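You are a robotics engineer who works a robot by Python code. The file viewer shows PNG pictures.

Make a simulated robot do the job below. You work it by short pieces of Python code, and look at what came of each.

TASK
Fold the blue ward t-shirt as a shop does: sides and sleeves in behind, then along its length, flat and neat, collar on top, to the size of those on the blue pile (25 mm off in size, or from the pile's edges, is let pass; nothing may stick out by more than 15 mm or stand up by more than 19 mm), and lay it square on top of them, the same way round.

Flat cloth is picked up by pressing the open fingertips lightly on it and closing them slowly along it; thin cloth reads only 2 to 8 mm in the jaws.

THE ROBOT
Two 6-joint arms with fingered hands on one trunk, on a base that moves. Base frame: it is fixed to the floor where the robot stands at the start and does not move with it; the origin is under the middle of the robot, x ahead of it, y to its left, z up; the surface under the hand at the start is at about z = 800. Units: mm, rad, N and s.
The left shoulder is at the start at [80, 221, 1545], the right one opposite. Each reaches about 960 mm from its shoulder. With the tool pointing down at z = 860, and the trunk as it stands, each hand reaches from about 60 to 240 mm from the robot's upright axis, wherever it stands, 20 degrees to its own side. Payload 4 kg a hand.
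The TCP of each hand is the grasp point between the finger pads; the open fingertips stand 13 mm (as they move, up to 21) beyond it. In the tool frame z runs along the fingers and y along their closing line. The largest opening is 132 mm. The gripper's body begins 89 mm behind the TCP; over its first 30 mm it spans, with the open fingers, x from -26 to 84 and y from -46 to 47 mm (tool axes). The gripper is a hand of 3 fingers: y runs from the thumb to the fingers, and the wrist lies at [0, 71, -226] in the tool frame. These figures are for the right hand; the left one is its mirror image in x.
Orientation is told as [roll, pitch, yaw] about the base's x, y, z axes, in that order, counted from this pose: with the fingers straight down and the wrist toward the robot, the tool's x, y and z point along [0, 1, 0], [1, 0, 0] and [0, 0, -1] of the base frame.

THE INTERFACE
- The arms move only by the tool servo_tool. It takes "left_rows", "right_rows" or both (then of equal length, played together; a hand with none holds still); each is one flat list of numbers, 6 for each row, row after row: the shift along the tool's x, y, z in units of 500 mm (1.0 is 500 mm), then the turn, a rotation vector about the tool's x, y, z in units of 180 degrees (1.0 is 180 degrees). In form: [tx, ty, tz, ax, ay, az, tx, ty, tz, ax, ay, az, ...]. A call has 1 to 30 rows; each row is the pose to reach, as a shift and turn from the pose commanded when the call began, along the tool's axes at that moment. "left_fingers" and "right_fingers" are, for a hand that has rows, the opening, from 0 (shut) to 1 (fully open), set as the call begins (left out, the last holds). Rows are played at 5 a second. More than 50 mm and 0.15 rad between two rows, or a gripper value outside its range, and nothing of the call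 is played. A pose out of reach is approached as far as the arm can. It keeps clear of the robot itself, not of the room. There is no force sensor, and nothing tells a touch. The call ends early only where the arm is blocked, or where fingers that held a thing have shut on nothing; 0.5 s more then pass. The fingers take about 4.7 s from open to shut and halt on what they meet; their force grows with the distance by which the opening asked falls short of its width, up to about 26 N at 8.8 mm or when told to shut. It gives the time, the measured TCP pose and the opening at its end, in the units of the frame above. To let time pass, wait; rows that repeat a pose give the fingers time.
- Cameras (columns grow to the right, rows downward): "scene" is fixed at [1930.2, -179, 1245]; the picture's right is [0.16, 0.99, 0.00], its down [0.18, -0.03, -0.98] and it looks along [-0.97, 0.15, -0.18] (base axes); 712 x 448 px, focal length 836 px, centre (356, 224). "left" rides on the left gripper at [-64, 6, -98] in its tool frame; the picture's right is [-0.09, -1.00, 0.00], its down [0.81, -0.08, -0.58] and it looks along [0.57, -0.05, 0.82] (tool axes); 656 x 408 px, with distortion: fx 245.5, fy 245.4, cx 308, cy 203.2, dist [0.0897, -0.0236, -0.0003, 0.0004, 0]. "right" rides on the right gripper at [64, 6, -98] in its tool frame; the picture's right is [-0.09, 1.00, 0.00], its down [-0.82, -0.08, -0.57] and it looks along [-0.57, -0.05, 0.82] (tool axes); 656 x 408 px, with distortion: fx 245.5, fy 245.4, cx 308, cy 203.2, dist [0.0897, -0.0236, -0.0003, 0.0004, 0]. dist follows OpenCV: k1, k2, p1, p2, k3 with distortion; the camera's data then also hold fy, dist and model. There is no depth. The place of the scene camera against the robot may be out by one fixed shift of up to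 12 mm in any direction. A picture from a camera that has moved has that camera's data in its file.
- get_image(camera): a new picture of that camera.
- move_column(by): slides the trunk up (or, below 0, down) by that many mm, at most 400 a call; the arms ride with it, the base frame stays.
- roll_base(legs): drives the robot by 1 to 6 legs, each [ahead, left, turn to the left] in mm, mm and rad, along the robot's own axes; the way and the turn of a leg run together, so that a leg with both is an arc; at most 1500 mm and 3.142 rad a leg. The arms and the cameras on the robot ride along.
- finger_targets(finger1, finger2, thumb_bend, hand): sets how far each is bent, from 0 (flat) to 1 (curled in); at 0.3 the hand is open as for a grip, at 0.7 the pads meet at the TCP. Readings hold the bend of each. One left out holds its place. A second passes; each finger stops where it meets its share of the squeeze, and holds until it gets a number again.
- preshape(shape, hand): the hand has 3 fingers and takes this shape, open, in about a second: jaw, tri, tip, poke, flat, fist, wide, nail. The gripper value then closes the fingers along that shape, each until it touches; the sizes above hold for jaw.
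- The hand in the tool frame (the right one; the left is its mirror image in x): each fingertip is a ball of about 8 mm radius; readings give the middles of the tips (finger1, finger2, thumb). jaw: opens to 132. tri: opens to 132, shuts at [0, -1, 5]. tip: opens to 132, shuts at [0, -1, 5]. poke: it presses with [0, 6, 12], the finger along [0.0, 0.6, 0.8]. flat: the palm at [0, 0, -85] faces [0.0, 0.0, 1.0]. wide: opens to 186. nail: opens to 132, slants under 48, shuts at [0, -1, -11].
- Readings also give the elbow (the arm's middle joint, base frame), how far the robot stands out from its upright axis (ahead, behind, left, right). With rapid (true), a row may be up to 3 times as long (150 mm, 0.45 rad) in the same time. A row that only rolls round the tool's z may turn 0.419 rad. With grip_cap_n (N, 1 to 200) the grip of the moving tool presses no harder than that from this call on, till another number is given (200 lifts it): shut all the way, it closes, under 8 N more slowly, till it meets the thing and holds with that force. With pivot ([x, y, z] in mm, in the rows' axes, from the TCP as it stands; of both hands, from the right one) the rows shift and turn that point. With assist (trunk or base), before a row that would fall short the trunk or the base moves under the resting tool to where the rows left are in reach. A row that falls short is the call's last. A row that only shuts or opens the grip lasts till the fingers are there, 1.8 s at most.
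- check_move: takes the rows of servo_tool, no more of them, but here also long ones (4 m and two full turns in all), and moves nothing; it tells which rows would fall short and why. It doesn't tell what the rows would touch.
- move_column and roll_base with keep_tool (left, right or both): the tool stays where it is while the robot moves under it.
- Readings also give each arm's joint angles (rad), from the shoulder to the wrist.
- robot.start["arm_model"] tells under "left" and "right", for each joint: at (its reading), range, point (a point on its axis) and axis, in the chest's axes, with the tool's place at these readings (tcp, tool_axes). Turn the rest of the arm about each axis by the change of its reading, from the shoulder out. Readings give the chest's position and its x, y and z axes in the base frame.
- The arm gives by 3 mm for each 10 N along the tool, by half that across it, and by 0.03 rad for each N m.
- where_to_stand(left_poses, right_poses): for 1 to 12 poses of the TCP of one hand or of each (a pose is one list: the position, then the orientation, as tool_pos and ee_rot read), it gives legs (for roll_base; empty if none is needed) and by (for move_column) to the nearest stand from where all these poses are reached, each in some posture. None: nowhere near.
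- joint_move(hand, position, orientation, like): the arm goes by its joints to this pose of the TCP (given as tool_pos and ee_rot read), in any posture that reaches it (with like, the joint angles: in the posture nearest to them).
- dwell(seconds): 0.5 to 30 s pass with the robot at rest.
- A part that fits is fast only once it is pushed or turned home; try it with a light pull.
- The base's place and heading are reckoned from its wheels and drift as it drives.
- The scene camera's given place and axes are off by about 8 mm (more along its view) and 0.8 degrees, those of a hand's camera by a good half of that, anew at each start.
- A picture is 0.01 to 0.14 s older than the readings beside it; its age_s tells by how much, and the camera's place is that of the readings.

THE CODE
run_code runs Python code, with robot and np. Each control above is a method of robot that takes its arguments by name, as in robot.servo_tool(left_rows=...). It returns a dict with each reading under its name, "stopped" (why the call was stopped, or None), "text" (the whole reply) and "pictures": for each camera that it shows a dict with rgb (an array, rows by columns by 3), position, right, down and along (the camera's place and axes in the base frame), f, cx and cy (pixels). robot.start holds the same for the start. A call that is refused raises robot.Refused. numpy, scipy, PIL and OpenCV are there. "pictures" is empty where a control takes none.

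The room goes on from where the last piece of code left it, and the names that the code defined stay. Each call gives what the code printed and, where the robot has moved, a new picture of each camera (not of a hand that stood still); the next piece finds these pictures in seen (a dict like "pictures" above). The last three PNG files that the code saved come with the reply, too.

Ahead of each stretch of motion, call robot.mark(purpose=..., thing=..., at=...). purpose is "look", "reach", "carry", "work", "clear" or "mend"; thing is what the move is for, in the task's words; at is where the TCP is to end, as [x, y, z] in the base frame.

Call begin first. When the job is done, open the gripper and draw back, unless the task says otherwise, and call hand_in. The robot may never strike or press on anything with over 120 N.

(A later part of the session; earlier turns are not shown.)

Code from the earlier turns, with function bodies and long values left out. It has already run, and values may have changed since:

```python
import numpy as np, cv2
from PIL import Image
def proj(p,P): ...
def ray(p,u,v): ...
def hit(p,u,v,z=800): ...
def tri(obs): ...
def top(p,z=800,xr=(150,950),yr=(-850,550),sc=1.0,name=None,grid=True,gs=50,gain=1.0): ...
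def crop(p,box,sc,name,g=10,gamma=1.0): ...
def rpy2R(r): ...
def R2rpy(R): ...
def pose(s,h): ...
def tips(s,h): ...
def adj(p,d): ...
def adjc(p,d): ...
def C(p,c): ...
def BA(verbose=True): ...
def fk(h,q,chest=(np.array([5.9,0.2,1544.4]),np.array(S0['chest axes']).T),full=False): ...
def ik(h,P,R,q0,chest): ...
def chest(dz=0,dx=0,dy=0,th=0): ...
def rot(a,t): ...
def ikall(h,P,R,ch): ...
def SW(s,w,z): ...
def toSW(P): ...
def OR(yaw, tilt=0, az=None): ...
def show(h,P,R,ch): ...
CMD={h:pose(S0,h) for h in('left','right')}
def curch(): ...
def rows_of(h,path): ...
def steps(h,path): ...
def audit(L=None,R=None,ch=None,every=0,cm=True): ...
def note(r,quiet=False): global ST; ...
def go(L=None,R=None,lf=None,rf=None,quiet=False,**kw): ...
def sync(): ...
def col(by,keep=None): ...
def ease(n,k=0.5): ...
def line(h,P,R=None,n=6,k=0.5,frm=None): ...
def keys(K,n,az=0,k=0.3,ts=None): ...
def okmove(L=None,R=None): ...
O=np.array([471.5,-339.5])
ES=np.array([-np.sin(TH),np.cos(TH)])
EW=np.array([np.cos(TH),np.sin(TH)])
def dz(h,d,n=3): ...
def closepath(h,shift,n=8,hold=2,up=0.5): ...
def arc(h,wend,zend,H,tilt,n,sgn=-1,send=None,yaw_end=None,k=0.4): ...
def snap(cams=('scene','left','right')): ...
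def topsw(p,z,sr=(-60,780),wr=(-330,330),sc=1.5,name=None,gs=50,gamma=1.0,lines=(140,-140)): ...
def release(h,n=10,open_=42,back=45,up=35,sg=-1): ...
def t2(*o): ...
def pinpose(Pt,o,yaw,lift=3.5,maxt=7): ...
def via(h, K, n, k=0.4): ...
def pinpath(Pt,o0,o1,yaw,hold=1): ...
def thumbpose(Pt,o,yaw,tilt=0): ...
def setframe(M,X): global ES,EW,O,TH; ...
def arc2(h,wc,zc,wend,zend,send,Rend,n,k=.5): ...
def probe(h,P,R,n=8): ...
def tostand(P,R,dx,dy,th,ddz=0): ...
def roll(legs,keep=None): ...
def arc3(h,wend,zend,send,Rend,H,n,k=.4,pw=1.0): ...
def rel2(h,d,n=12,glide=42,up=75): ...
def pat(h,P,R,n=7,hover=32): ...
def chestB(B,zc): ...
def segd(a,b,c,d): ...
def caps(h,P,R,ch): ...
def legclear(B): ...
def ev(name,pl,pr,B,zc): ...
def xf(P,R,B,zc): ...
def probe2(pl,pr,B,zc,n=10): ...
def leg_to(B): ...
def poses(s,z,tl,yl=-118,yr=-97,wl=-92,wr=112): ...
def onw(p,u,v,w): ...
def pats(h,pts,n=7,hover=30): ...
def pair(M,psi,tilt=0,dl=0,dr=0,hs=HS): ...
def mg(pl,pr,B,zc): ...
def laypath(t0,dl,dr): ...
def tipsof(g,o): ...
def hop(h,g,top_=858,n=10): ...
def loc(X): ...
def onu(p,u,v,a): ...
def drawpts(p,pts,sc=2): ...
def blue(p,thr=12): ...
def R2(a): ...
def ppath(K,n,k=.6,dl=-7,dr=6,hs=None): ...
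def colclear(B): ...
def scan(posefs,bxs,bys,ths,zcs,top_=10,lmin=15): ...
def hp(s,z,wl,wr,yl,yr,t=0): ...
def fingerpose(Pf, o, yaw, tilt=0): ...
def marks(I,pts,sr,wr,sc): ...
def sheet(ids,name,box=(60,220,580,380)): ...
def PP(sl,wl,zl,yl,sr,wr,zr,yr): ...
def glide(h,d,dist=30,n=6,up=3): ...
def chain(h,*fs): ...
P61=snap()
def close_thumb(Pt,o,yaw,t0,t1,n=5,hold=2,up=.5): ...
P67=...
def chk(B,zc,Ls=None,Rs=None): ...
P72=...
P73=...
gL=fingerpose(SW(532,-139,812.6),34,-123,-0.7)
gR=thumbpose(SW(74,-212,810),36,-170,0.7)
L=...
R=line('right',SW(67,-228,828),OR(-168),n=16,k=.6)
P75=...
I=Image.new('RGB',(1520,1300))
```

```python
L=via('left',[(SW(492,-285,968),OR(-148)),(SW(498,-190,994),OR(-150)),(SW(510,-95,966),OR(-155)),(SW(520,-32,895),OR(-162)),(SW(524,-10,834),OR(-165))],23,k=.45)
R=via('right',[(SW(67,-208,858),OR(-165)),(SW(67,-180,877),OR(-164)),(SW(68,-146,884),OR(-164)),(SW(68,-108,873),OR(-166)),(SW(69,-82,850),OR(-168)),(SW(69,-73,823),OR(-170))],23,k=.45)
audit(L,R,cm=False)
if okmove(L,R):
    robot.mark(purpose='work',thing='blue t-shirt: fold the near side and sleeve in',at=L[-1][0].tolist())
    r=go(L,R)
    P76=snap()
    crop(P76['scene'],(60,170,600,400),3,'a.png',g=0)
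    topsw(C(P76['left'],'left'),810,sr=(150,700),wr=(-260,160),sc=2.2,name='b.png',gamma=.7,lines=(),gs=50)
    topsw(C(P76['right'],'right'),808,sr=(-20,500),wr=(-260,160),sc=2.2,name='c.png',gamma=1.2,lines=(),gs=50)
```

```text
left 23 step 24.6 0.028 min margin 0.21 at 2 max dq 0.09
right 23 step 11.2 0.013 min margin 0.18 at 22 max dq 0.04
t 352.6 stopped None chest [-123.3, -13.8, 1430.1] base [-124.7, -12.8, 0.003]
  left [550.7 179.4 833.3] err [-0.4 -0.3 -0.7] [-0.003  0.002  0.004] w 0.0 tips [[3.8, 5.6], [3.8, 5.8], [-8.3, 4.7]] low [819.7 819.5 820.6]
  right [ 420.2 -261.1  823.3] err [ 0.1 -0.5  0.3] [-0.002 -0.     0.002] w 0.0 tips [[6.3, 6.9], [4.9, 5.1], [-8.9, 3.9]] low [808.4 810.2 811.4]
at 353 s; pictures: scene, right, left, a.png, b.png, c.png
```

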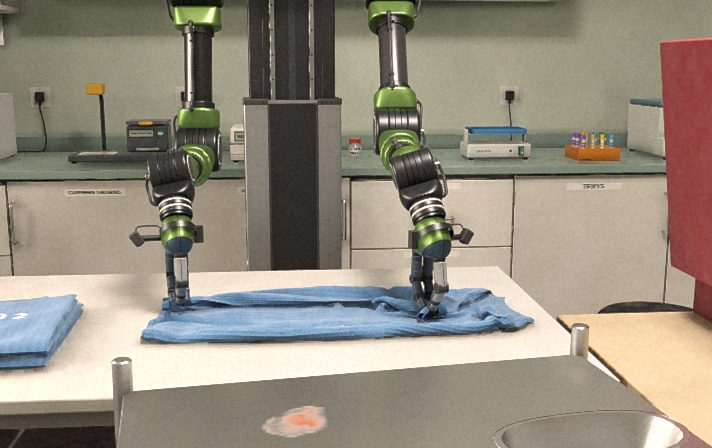

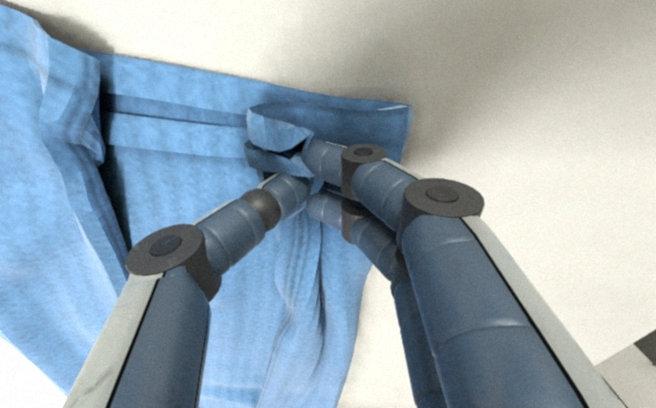

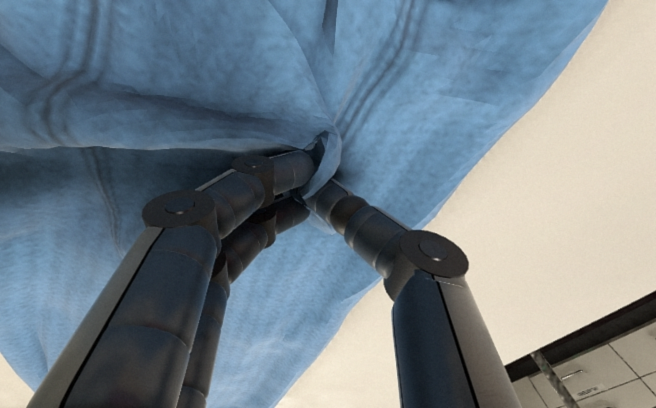

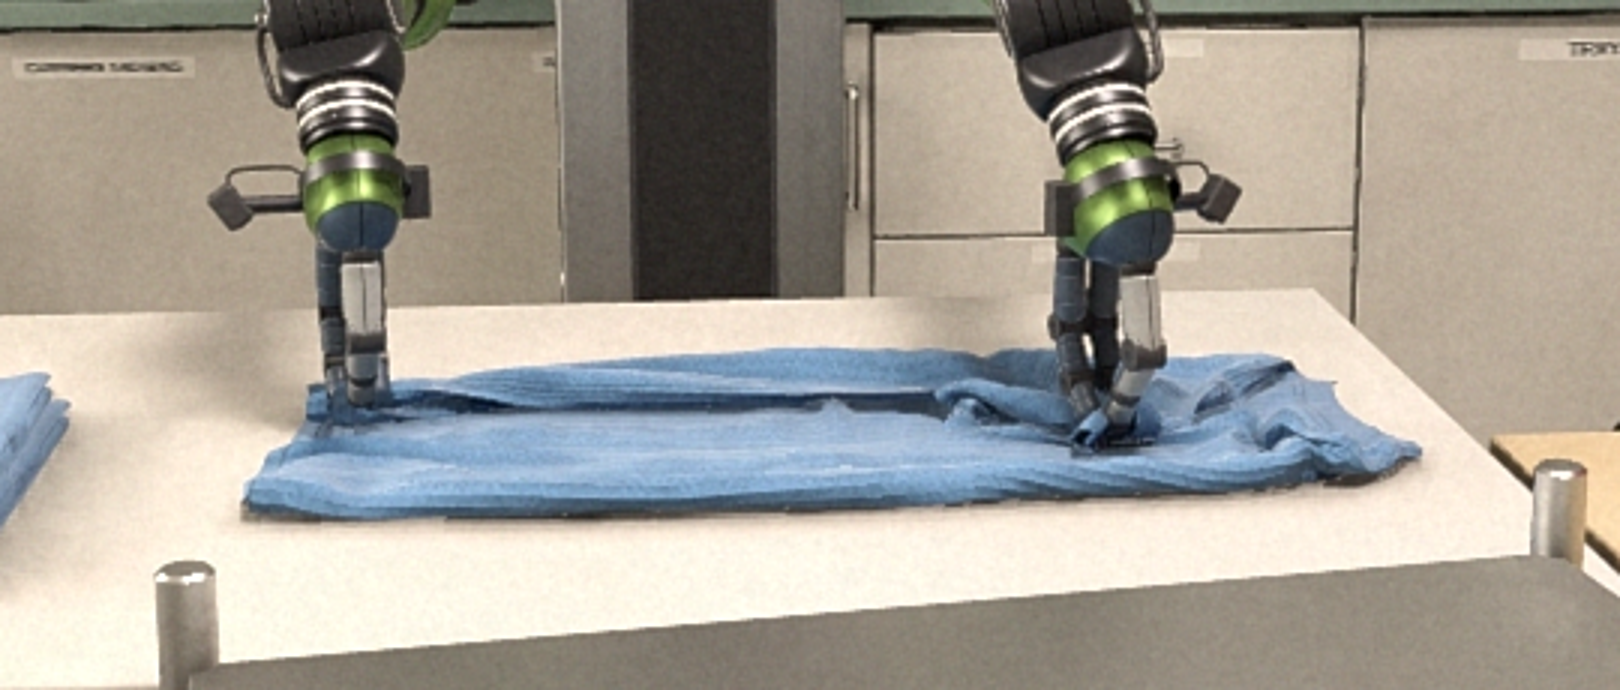

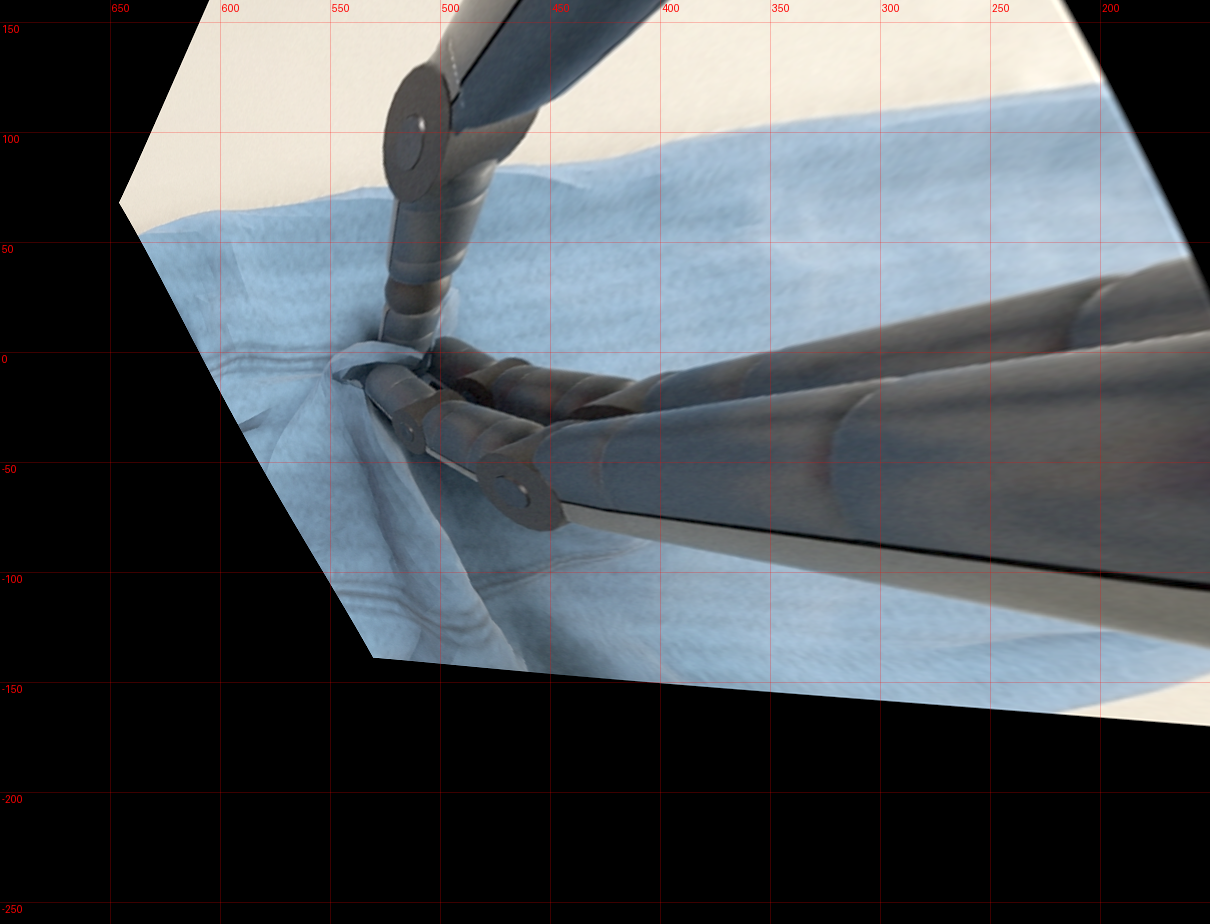

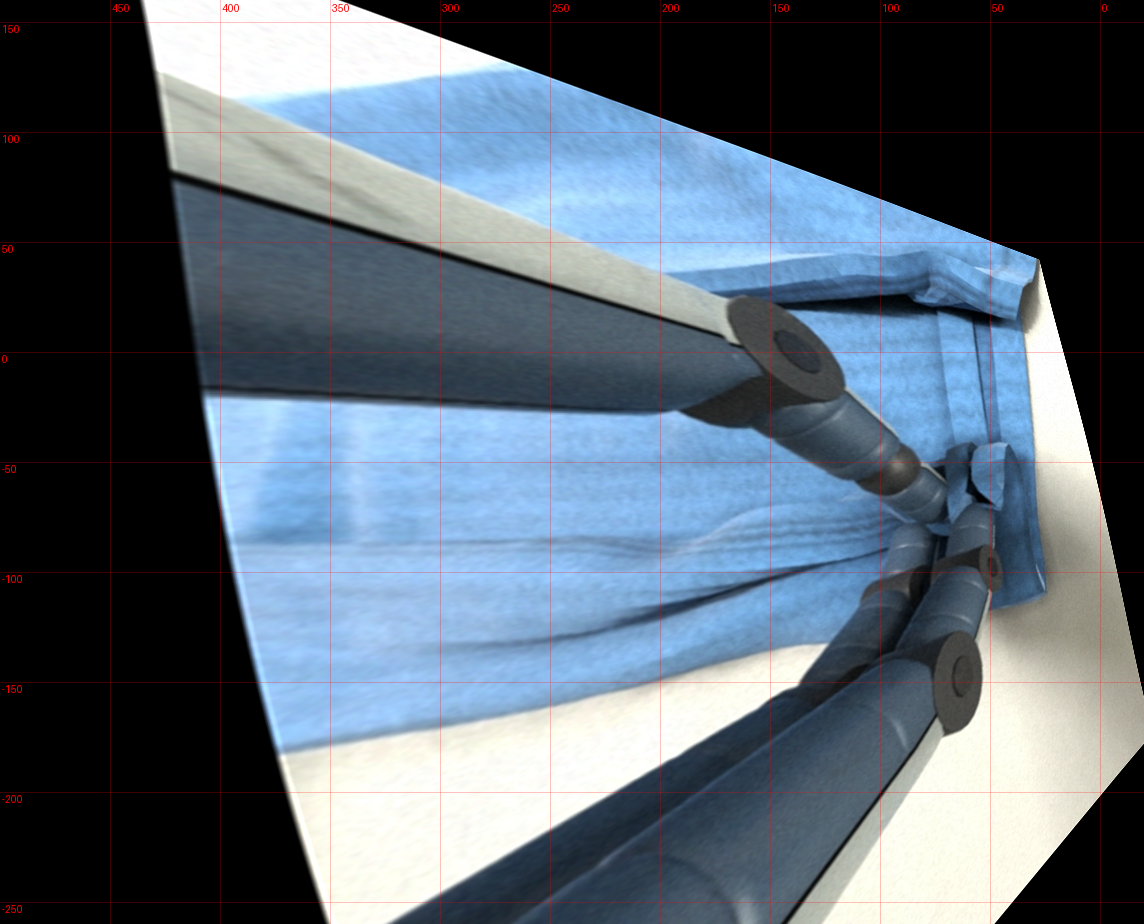

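```python
crop(P76['scene'],(150,270,360,350),7,'a.png',g=10)
crop(P76['scene'],(340,270,550,350),7,'b.png',g=10)
s76=C(P76['scene'],'scene')
for u,v in[(165,298),(200,296),(230,292),(280,288),(330,286),(370,287),(400,287),(450,288),(480,288),(490,290)]:
    print(u,v,[np.round(toSW(hit(s76,u,v,z))).tolist() for z in (810,820,830)])
```

```text
165 298 [[21.0, -122.0], [29.0, -86.0], [37.0, -51.0]]
200 296 [[85.0, -136.0], [92.0, -100.0], [99.0, -64.0]]
230 292 [[139.0, -164.0], [144.0, -128.0], [150.0, -91.0]]
280 288 [[234.0, -193.0], [238.0, -156.0], [241.0, -119.0]]
330 286 [[334.0, -208.0], [335.0, -170.0], [335.0, -133.0]]
370 287 [[414.0, -199.0], [413.0, -162.0], [412.0, -125.0]]
400 287 [[474.0, -199.0], [472.0, -162.0], [469.0, -124.0]]
450 288 [[573.0, -190.0], [568.0, -153.0], [564.0, -116.0]]
480 288 [[633.0, -190.0], [627.0, -153.0], [621.0, -115.0]]
490 290 [[650.0, -174.0], [644.0, -138.0], [637.0, -101.0]]
at 353 s; pictures: a.png, b.png
```

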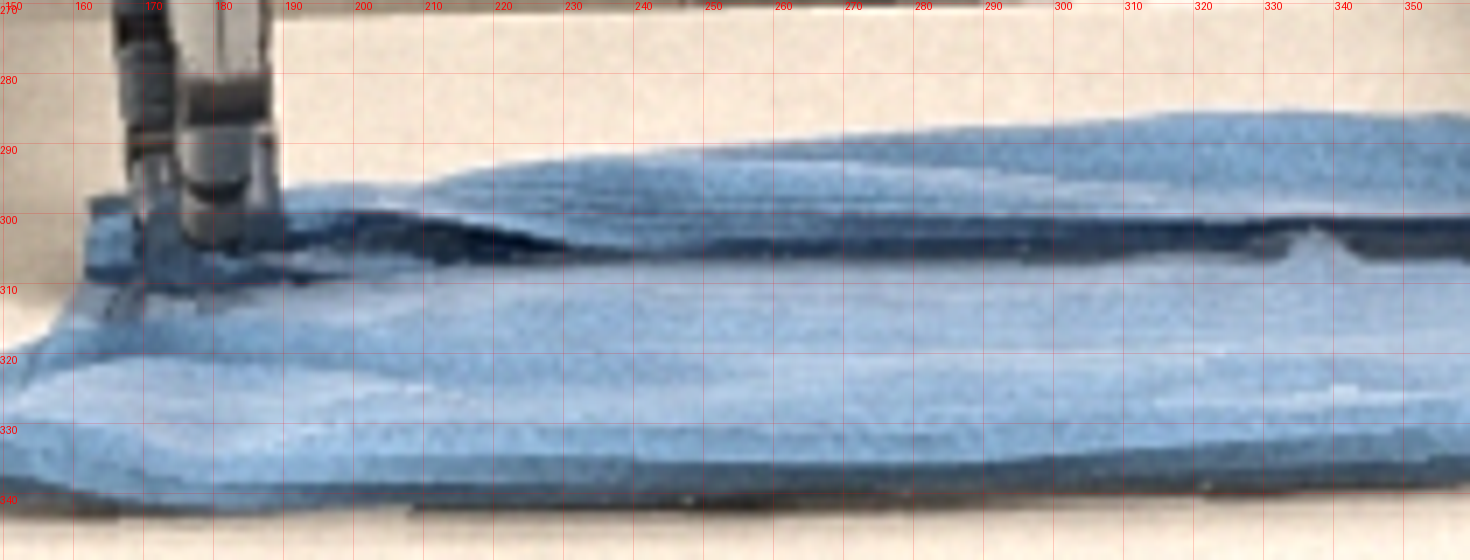

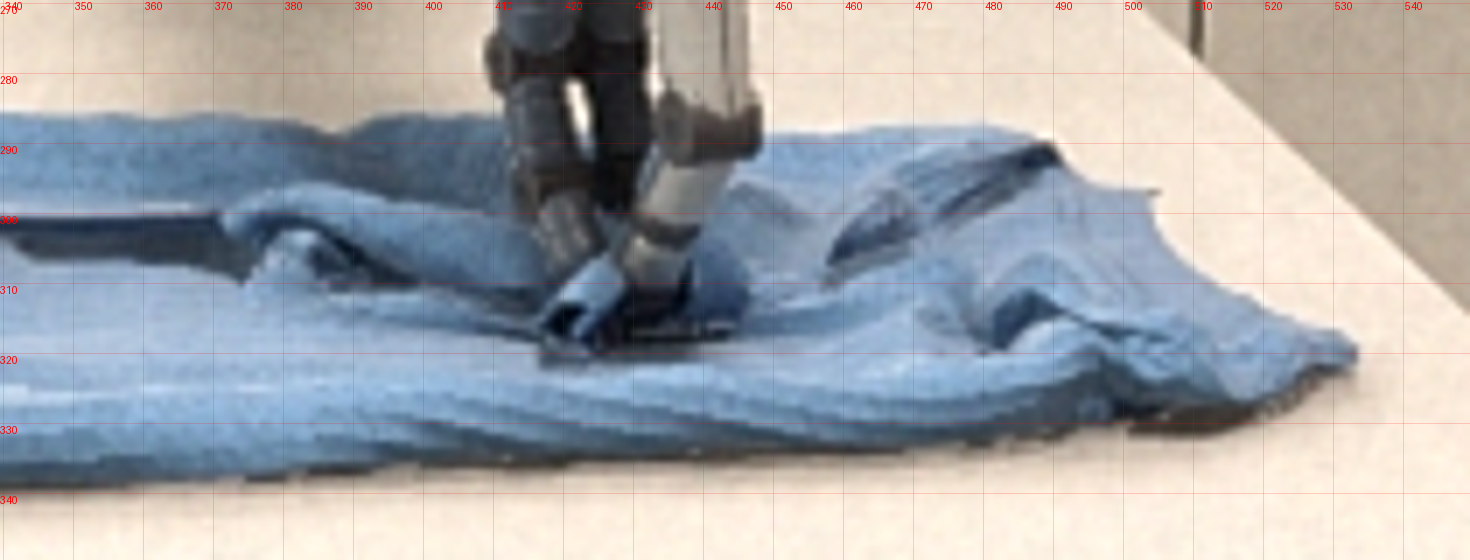

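```python
r=go(line('left',SW(528,4,829),n=4),line('right',SW(68,-74,820),n=4))
hl=(SW(560,-40,985),OR(-140));hr=(SW(70,-20,935),OR(-160))
L=chain('left',lambda:glide('left',EW+0.1*ES,dist=30,up=2),lambda:via('left',[(CMD['left'][0]+[6,0,40],CMD['left'][1]),hl],10,k=.5))
R=chain('right',lambda:glide('right',EW-0.15*ES,dist=36,up=2),lambda:via('right',[(CMD['right'][0]+[8,0,40],CMD['right'][1]),hr],10,k=.5))
audit(L,R,cm=False)
if okmove(L,R):
    robot.mark(purpose='clear',thing='blue t-shirt near side',at=hl[0].tolist())
    r=go(L,R,lf=24,rf=26)
    P77=snap()
    crop(P77['scene'],(60,170,600,400),3,'a.png',g=0)
    topsw(C(P77['left'],'left'),810,sr=(100,740),wr=(-260,160),sc=2.2,name='b.png',gamma=.7,lines=(),gs=50)
    topsw(C(P77['right'],'right'),808,sr=(-20,600),wr=(-260,160),sc=2.2,name='c.png',gamma=1.2,lines=(),gs=50)
```

```text
t 353.9 stopped None chest [-123.7, -13.6, 1430.1] base [-124.7, -12.8, 0.003]
  left [565.4 181.4 828.4] err [-0.1 -0.1 -0.6] [-0.002  0.001  0.004] w 0.0 tips [[3.8, 5.6], [3.8, 5.8], [-8.3, 4.7]] low [814.8 814.6 815.7]
  right [ 419.9 -261.5  821.8] err [ 0.9 -0.1  1.8] [-0.002 -0.002  0.002] w 0.0 tips [[5.0, 6.0], [4.9, 5.1], [-8.9, 3.9]] low [807.8 808.7 809.9]
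left 16 step 22.8 0.070 min margin 0.31 at 7 max dq 0.09
right 16 step 14.2 0.034 min margin 0.19 at 9 max dq 0.04
t 358.8 stopped None chest [-122.8, -13.9, 1430.0] base [-124.7, -12.8, 0.003]
  left [526.8 219.4 983.9] err [-0.1 -0.4 -1.1] [-0.004  0.002 -0.002] w 25.9 tips [[19.8, 5.9], [20.0, 4.7], [-22.3, 4.6]] low [970.1 971.3 971.2]
  right [ 472.9 -268.2  934.6] err [ 0.2 -0.6 -0.4] [-0.003 -0.001 -0.003] w 25.0 tips [[21.0, 5.4], [21.0, 5.9], [-21.9, 3.8]] low [921.2 920.7 922.8]
at 359 s; pictures: scene, right, left, a.png, b.png, c.png
```

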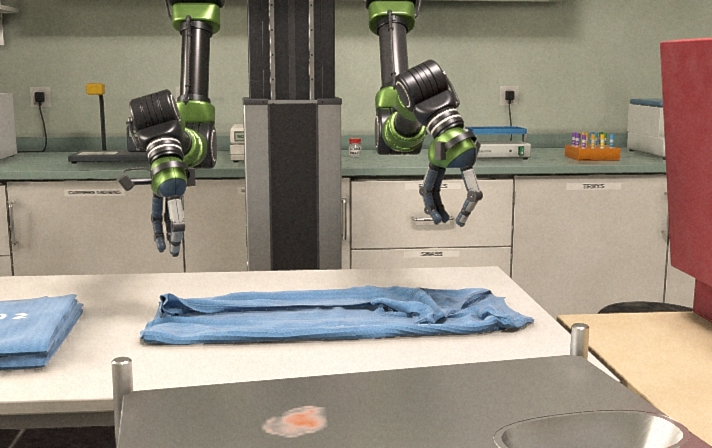

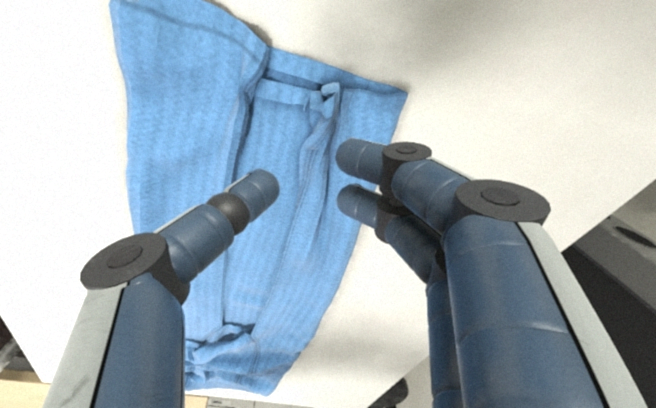

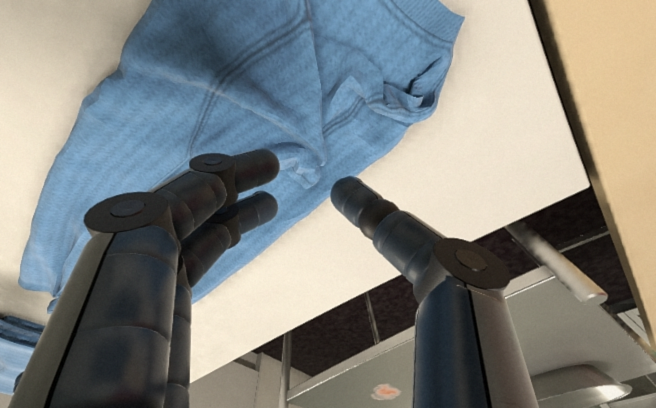

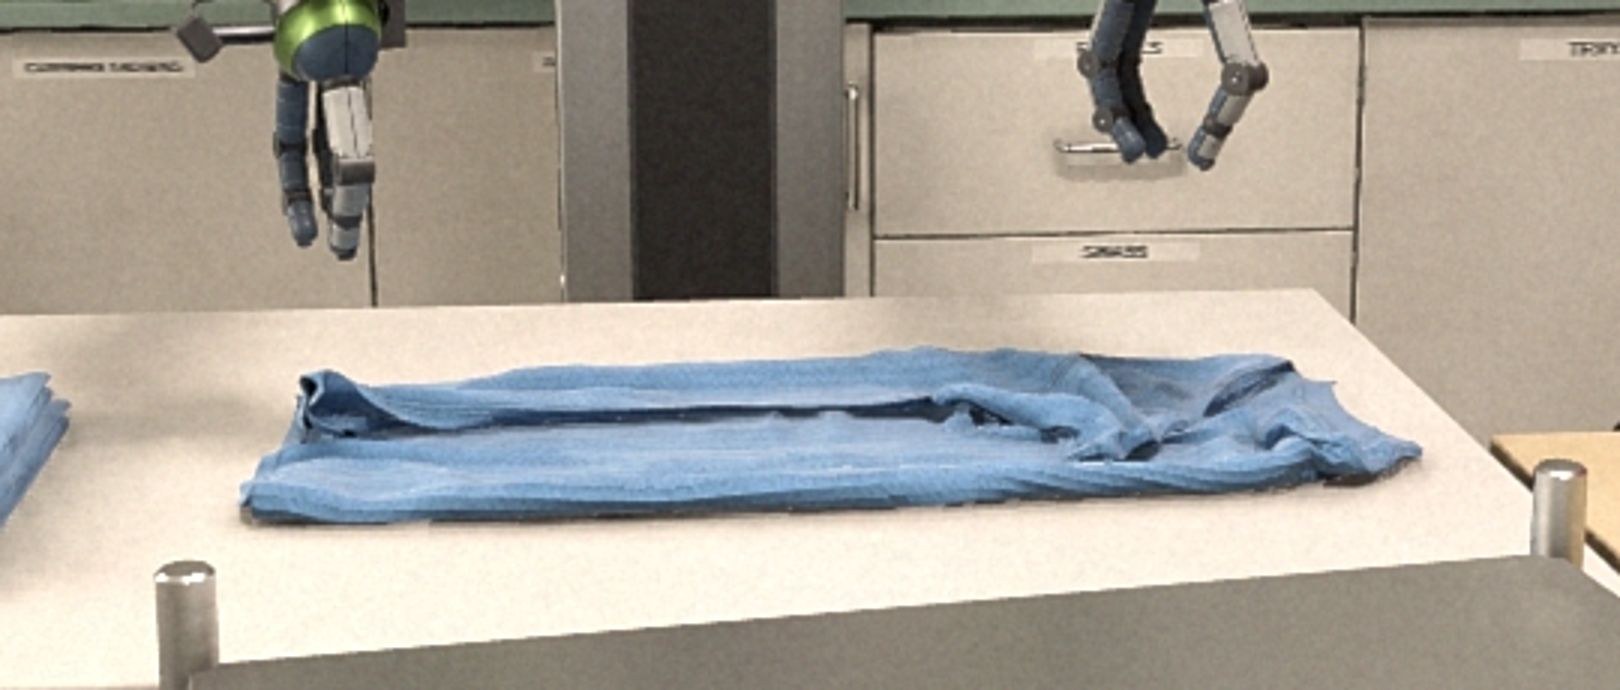

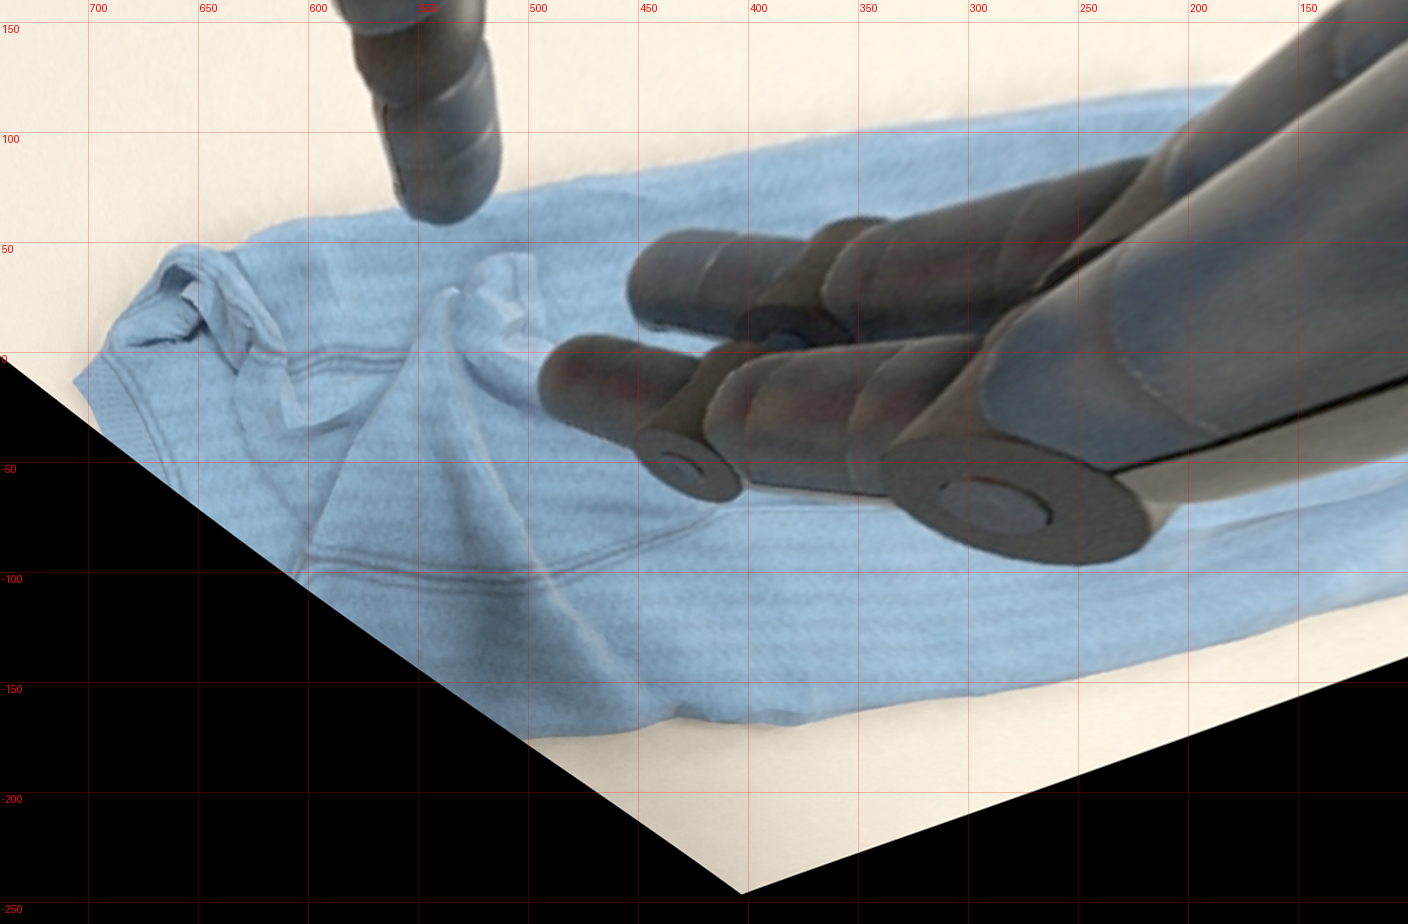

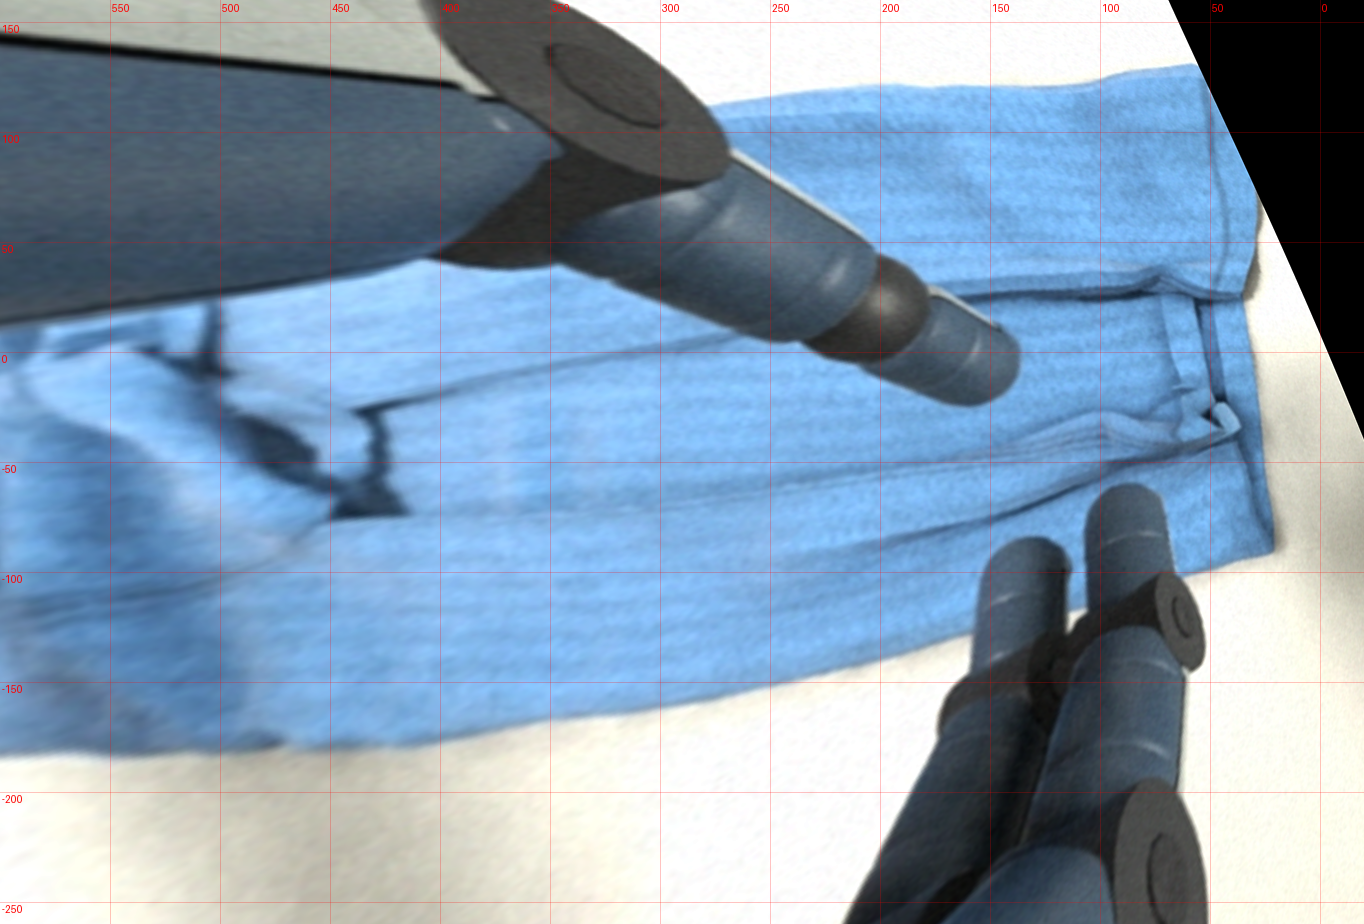

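```python
crop(P77['right'],(230,30,430,200),7,'a.png',g=10,gamma=1.3)
crop(P77['scene'],(135,280,245,350),12,'b.png',g=10)
r77=C(P77['right'],'right');s77=C(P77['scene'],'scene');print(toSW(r77['position']),r77['position'][2])
```

```text
[11.862  3.119] 1032.4699596008156
at 359 s; pictures: a.png, b.png
```

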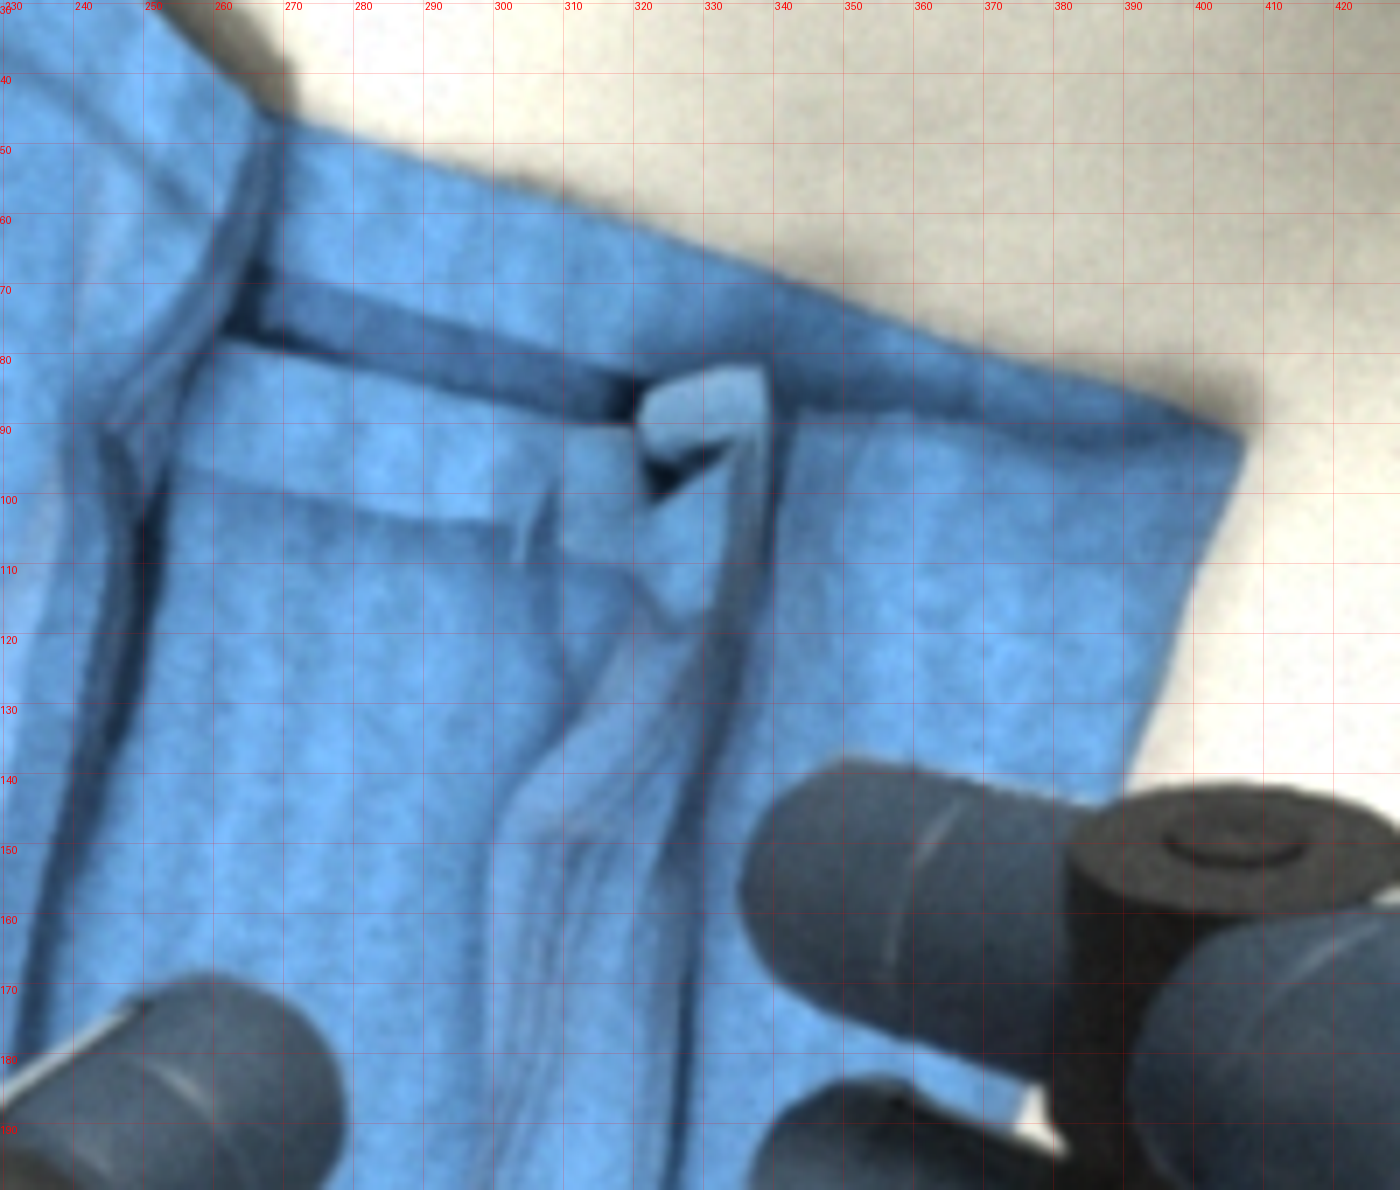

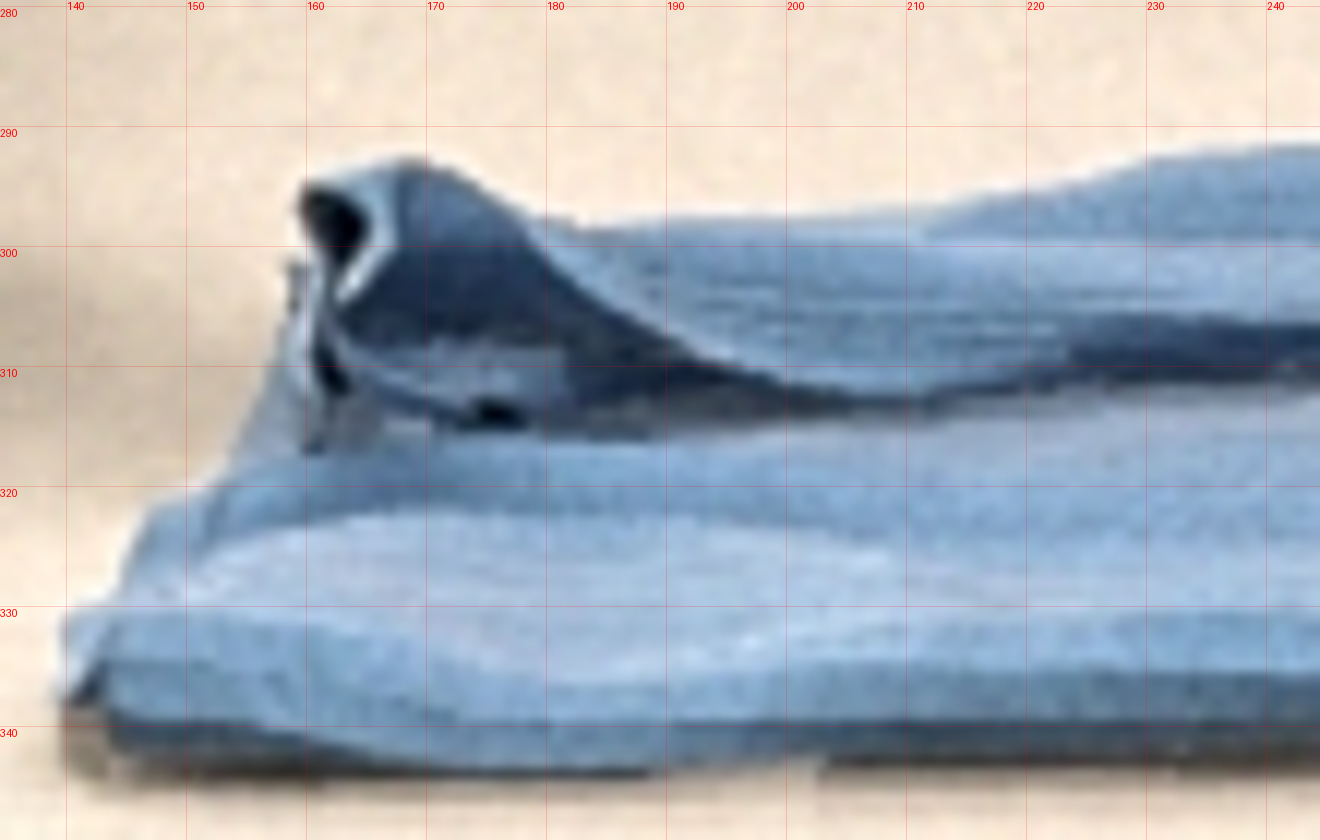

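```python
def orth(p,z,sr,wr,sc=2):
    ws=np.arange(wr[1],wr[0],-1/sc);ss=np.arange(sr[1],sr[0],-1/sc)
    W,S=np.meshgrid(ws,ss,indexing='ij');XY=O+S[...,None]*ES+W[...,None]*EW
    uv=proj(p,np.dstack([XY,np.full_like(W,z)])).astype(np.float32)
    g=cv2.remap(p['rgb'].astype(np.float32).mean(2),uv[...,0],uv[...,1],cv2.INTER_CUBIC)+1
    return (cv2.GaussianBlur(g,(0,0),1.2*sc)/cv2.GaussianBlur(g,(0,0),6*sc)-1).clip(-.06,.06).astype(np.float32)
def match(pa,za,sra,wra,pb,zb,srb,wrb,sc=2,n=4):
    A=orth(pa,za,sra,wra,sc);Bm=orth(pb,zb,srb,wrb,sc)
    m=cv2.matchTemplate(Bm,A,cv2.TM_CCOEFF_NORMED);out=[]
    for _ in range(n):
        _,v,_,(c,rw)=cv2.minMaxLoc(m);out.append((round(v,2),round(sra[1]-(srb[1]-c/sc),1),round(wra[1]-(wrb[1]-rw/sc),1)))
        m[max(0,rw-6):rw+7,max(0,c-6):c+7]=-1
    return out
r72=C(P72['right'],'right');r73=C(P73['right'],'right');r76=C(P76['right'],'right');r61=C(P61['right'],'right');r67=C(P67['right'],'right');r75=C(P75['right'],'right')
print('77 vs 72',match(r77,805,(80,130),(-25,18),r72,805,(50,170),(-130,40)))
print('77 vs 67',match(r77,805,(80,130),(-25,18),r67,805,(50,170),(-130,40)))
print('76 vs 72',match(r76,805,(80,115),(-40,12),r72,805,(50,170),(-160,40)))
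print('76 vs 75',match(r76,805,(80,115),(-40,12),r75,805,(50,170),(-160,40)))
I=Image.new('RGB',(1500,1000))
for j,(p,nm) in enumerate(((r72,'72'),(r75,'75'),(r76,'76'),(r77,'77'))):
    I.paste(topsw(p,805,sr=(10,160),wr=(-260,140),sc=2.4,gamma=1.5,lines=(),gs=50),(j*370,0))
I.save('a.png')
```

```text
77 vs 72 [(0.25, -25.0, 35.0), (0.24, -28.5, 35.0), (0.24, -21.5, 35.0), (0.23, -18.0, 35.5)]
77 vs 67 [(0.3, -9.5, -4.0), (0.26, -6.0, -4.5), (0.25, 0.0, -18.5), (0.25, 30.0, -1.5)]
76 vs 72 [(0.72, -55.0, 108.0), (0.69, -43.5, 120.0), (0.6, -47.0, 117.0), (0.58, -52.0, 111.5)]
76 vs 75 [(0.76, -34.5, 116.0), (0.74, -23.5, -2.5), (0.72, -7.0, 3.0), (0.71, -38.0, 113.5)]
at 359 s; pictures: a.png
```

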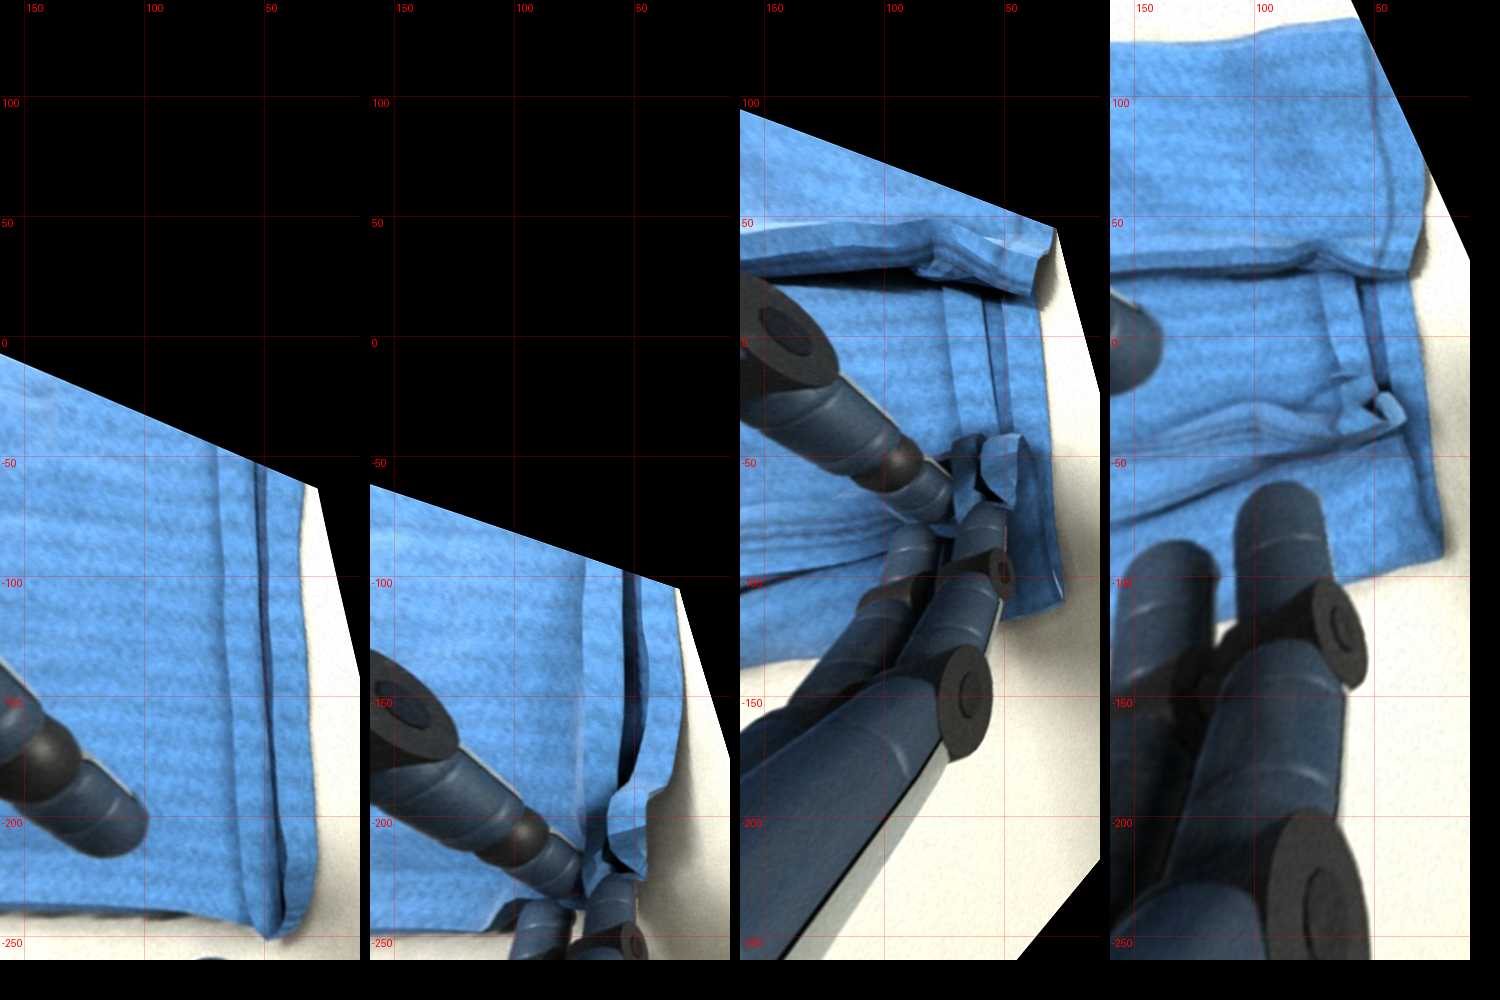

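```python
print(t2((r77,337,83),(s77,160.5,295)),t2((r77,333,118),(s77,169,293)),t2((r77,300,146),(s77,198,311)))
robot.mark(purpose='mend',thing='blue t-shirt near hem corner: lay the curl flat',at=SW(52,-35,835).tolist())
R=line('right',SW(52,-33,878),OR(-166),n=5,k=.6)
if okmove(None,R):
    r=go(None,R,rf=40)
    P78=snap(('scene','right'))
    crop(P78['right'],(180,20,480,260),5,'a.png',g=20,gamma=1.3)
```

```text
(array([ 34., -28.]), np.float64(841.8), [[-0.2, 1.2], [-0.5, 0.1]]) (array([ 51.6, -34.3]), np.float64(845.0), [[0.6, -4.4], [1.6, -0.5]]) (array([ 99.2, -25.7]), np.float64(811.8), [[-0.2, 2.2], [-1.1, 0.5]])
t 360.2 stopped None chest [-122.9, -14.0, 1430.0] base [-124.7, -12.8, 0.003]
  left [526.9 219.3 984. ] err [ 0.  -0.5 -1. ] [-0.003  0.004 -0.004] w 25.9 tips [[19.8, 5.9], [20.0, 4.7], [-22.3, 4.6]] low [970.2 971.4 971.3]
  right [ 457.3 -284.3  877.4] err [ 0.2 -0.9 -0.6] [ 0.    -0.002  0.002] w 38.6 tips [[28.2, 5.1], [28.2, 6.0], [-28.7, 3.8]] low [864.2 863.3 865.7]
at 360 s; pictures: scene, right, a.png
```

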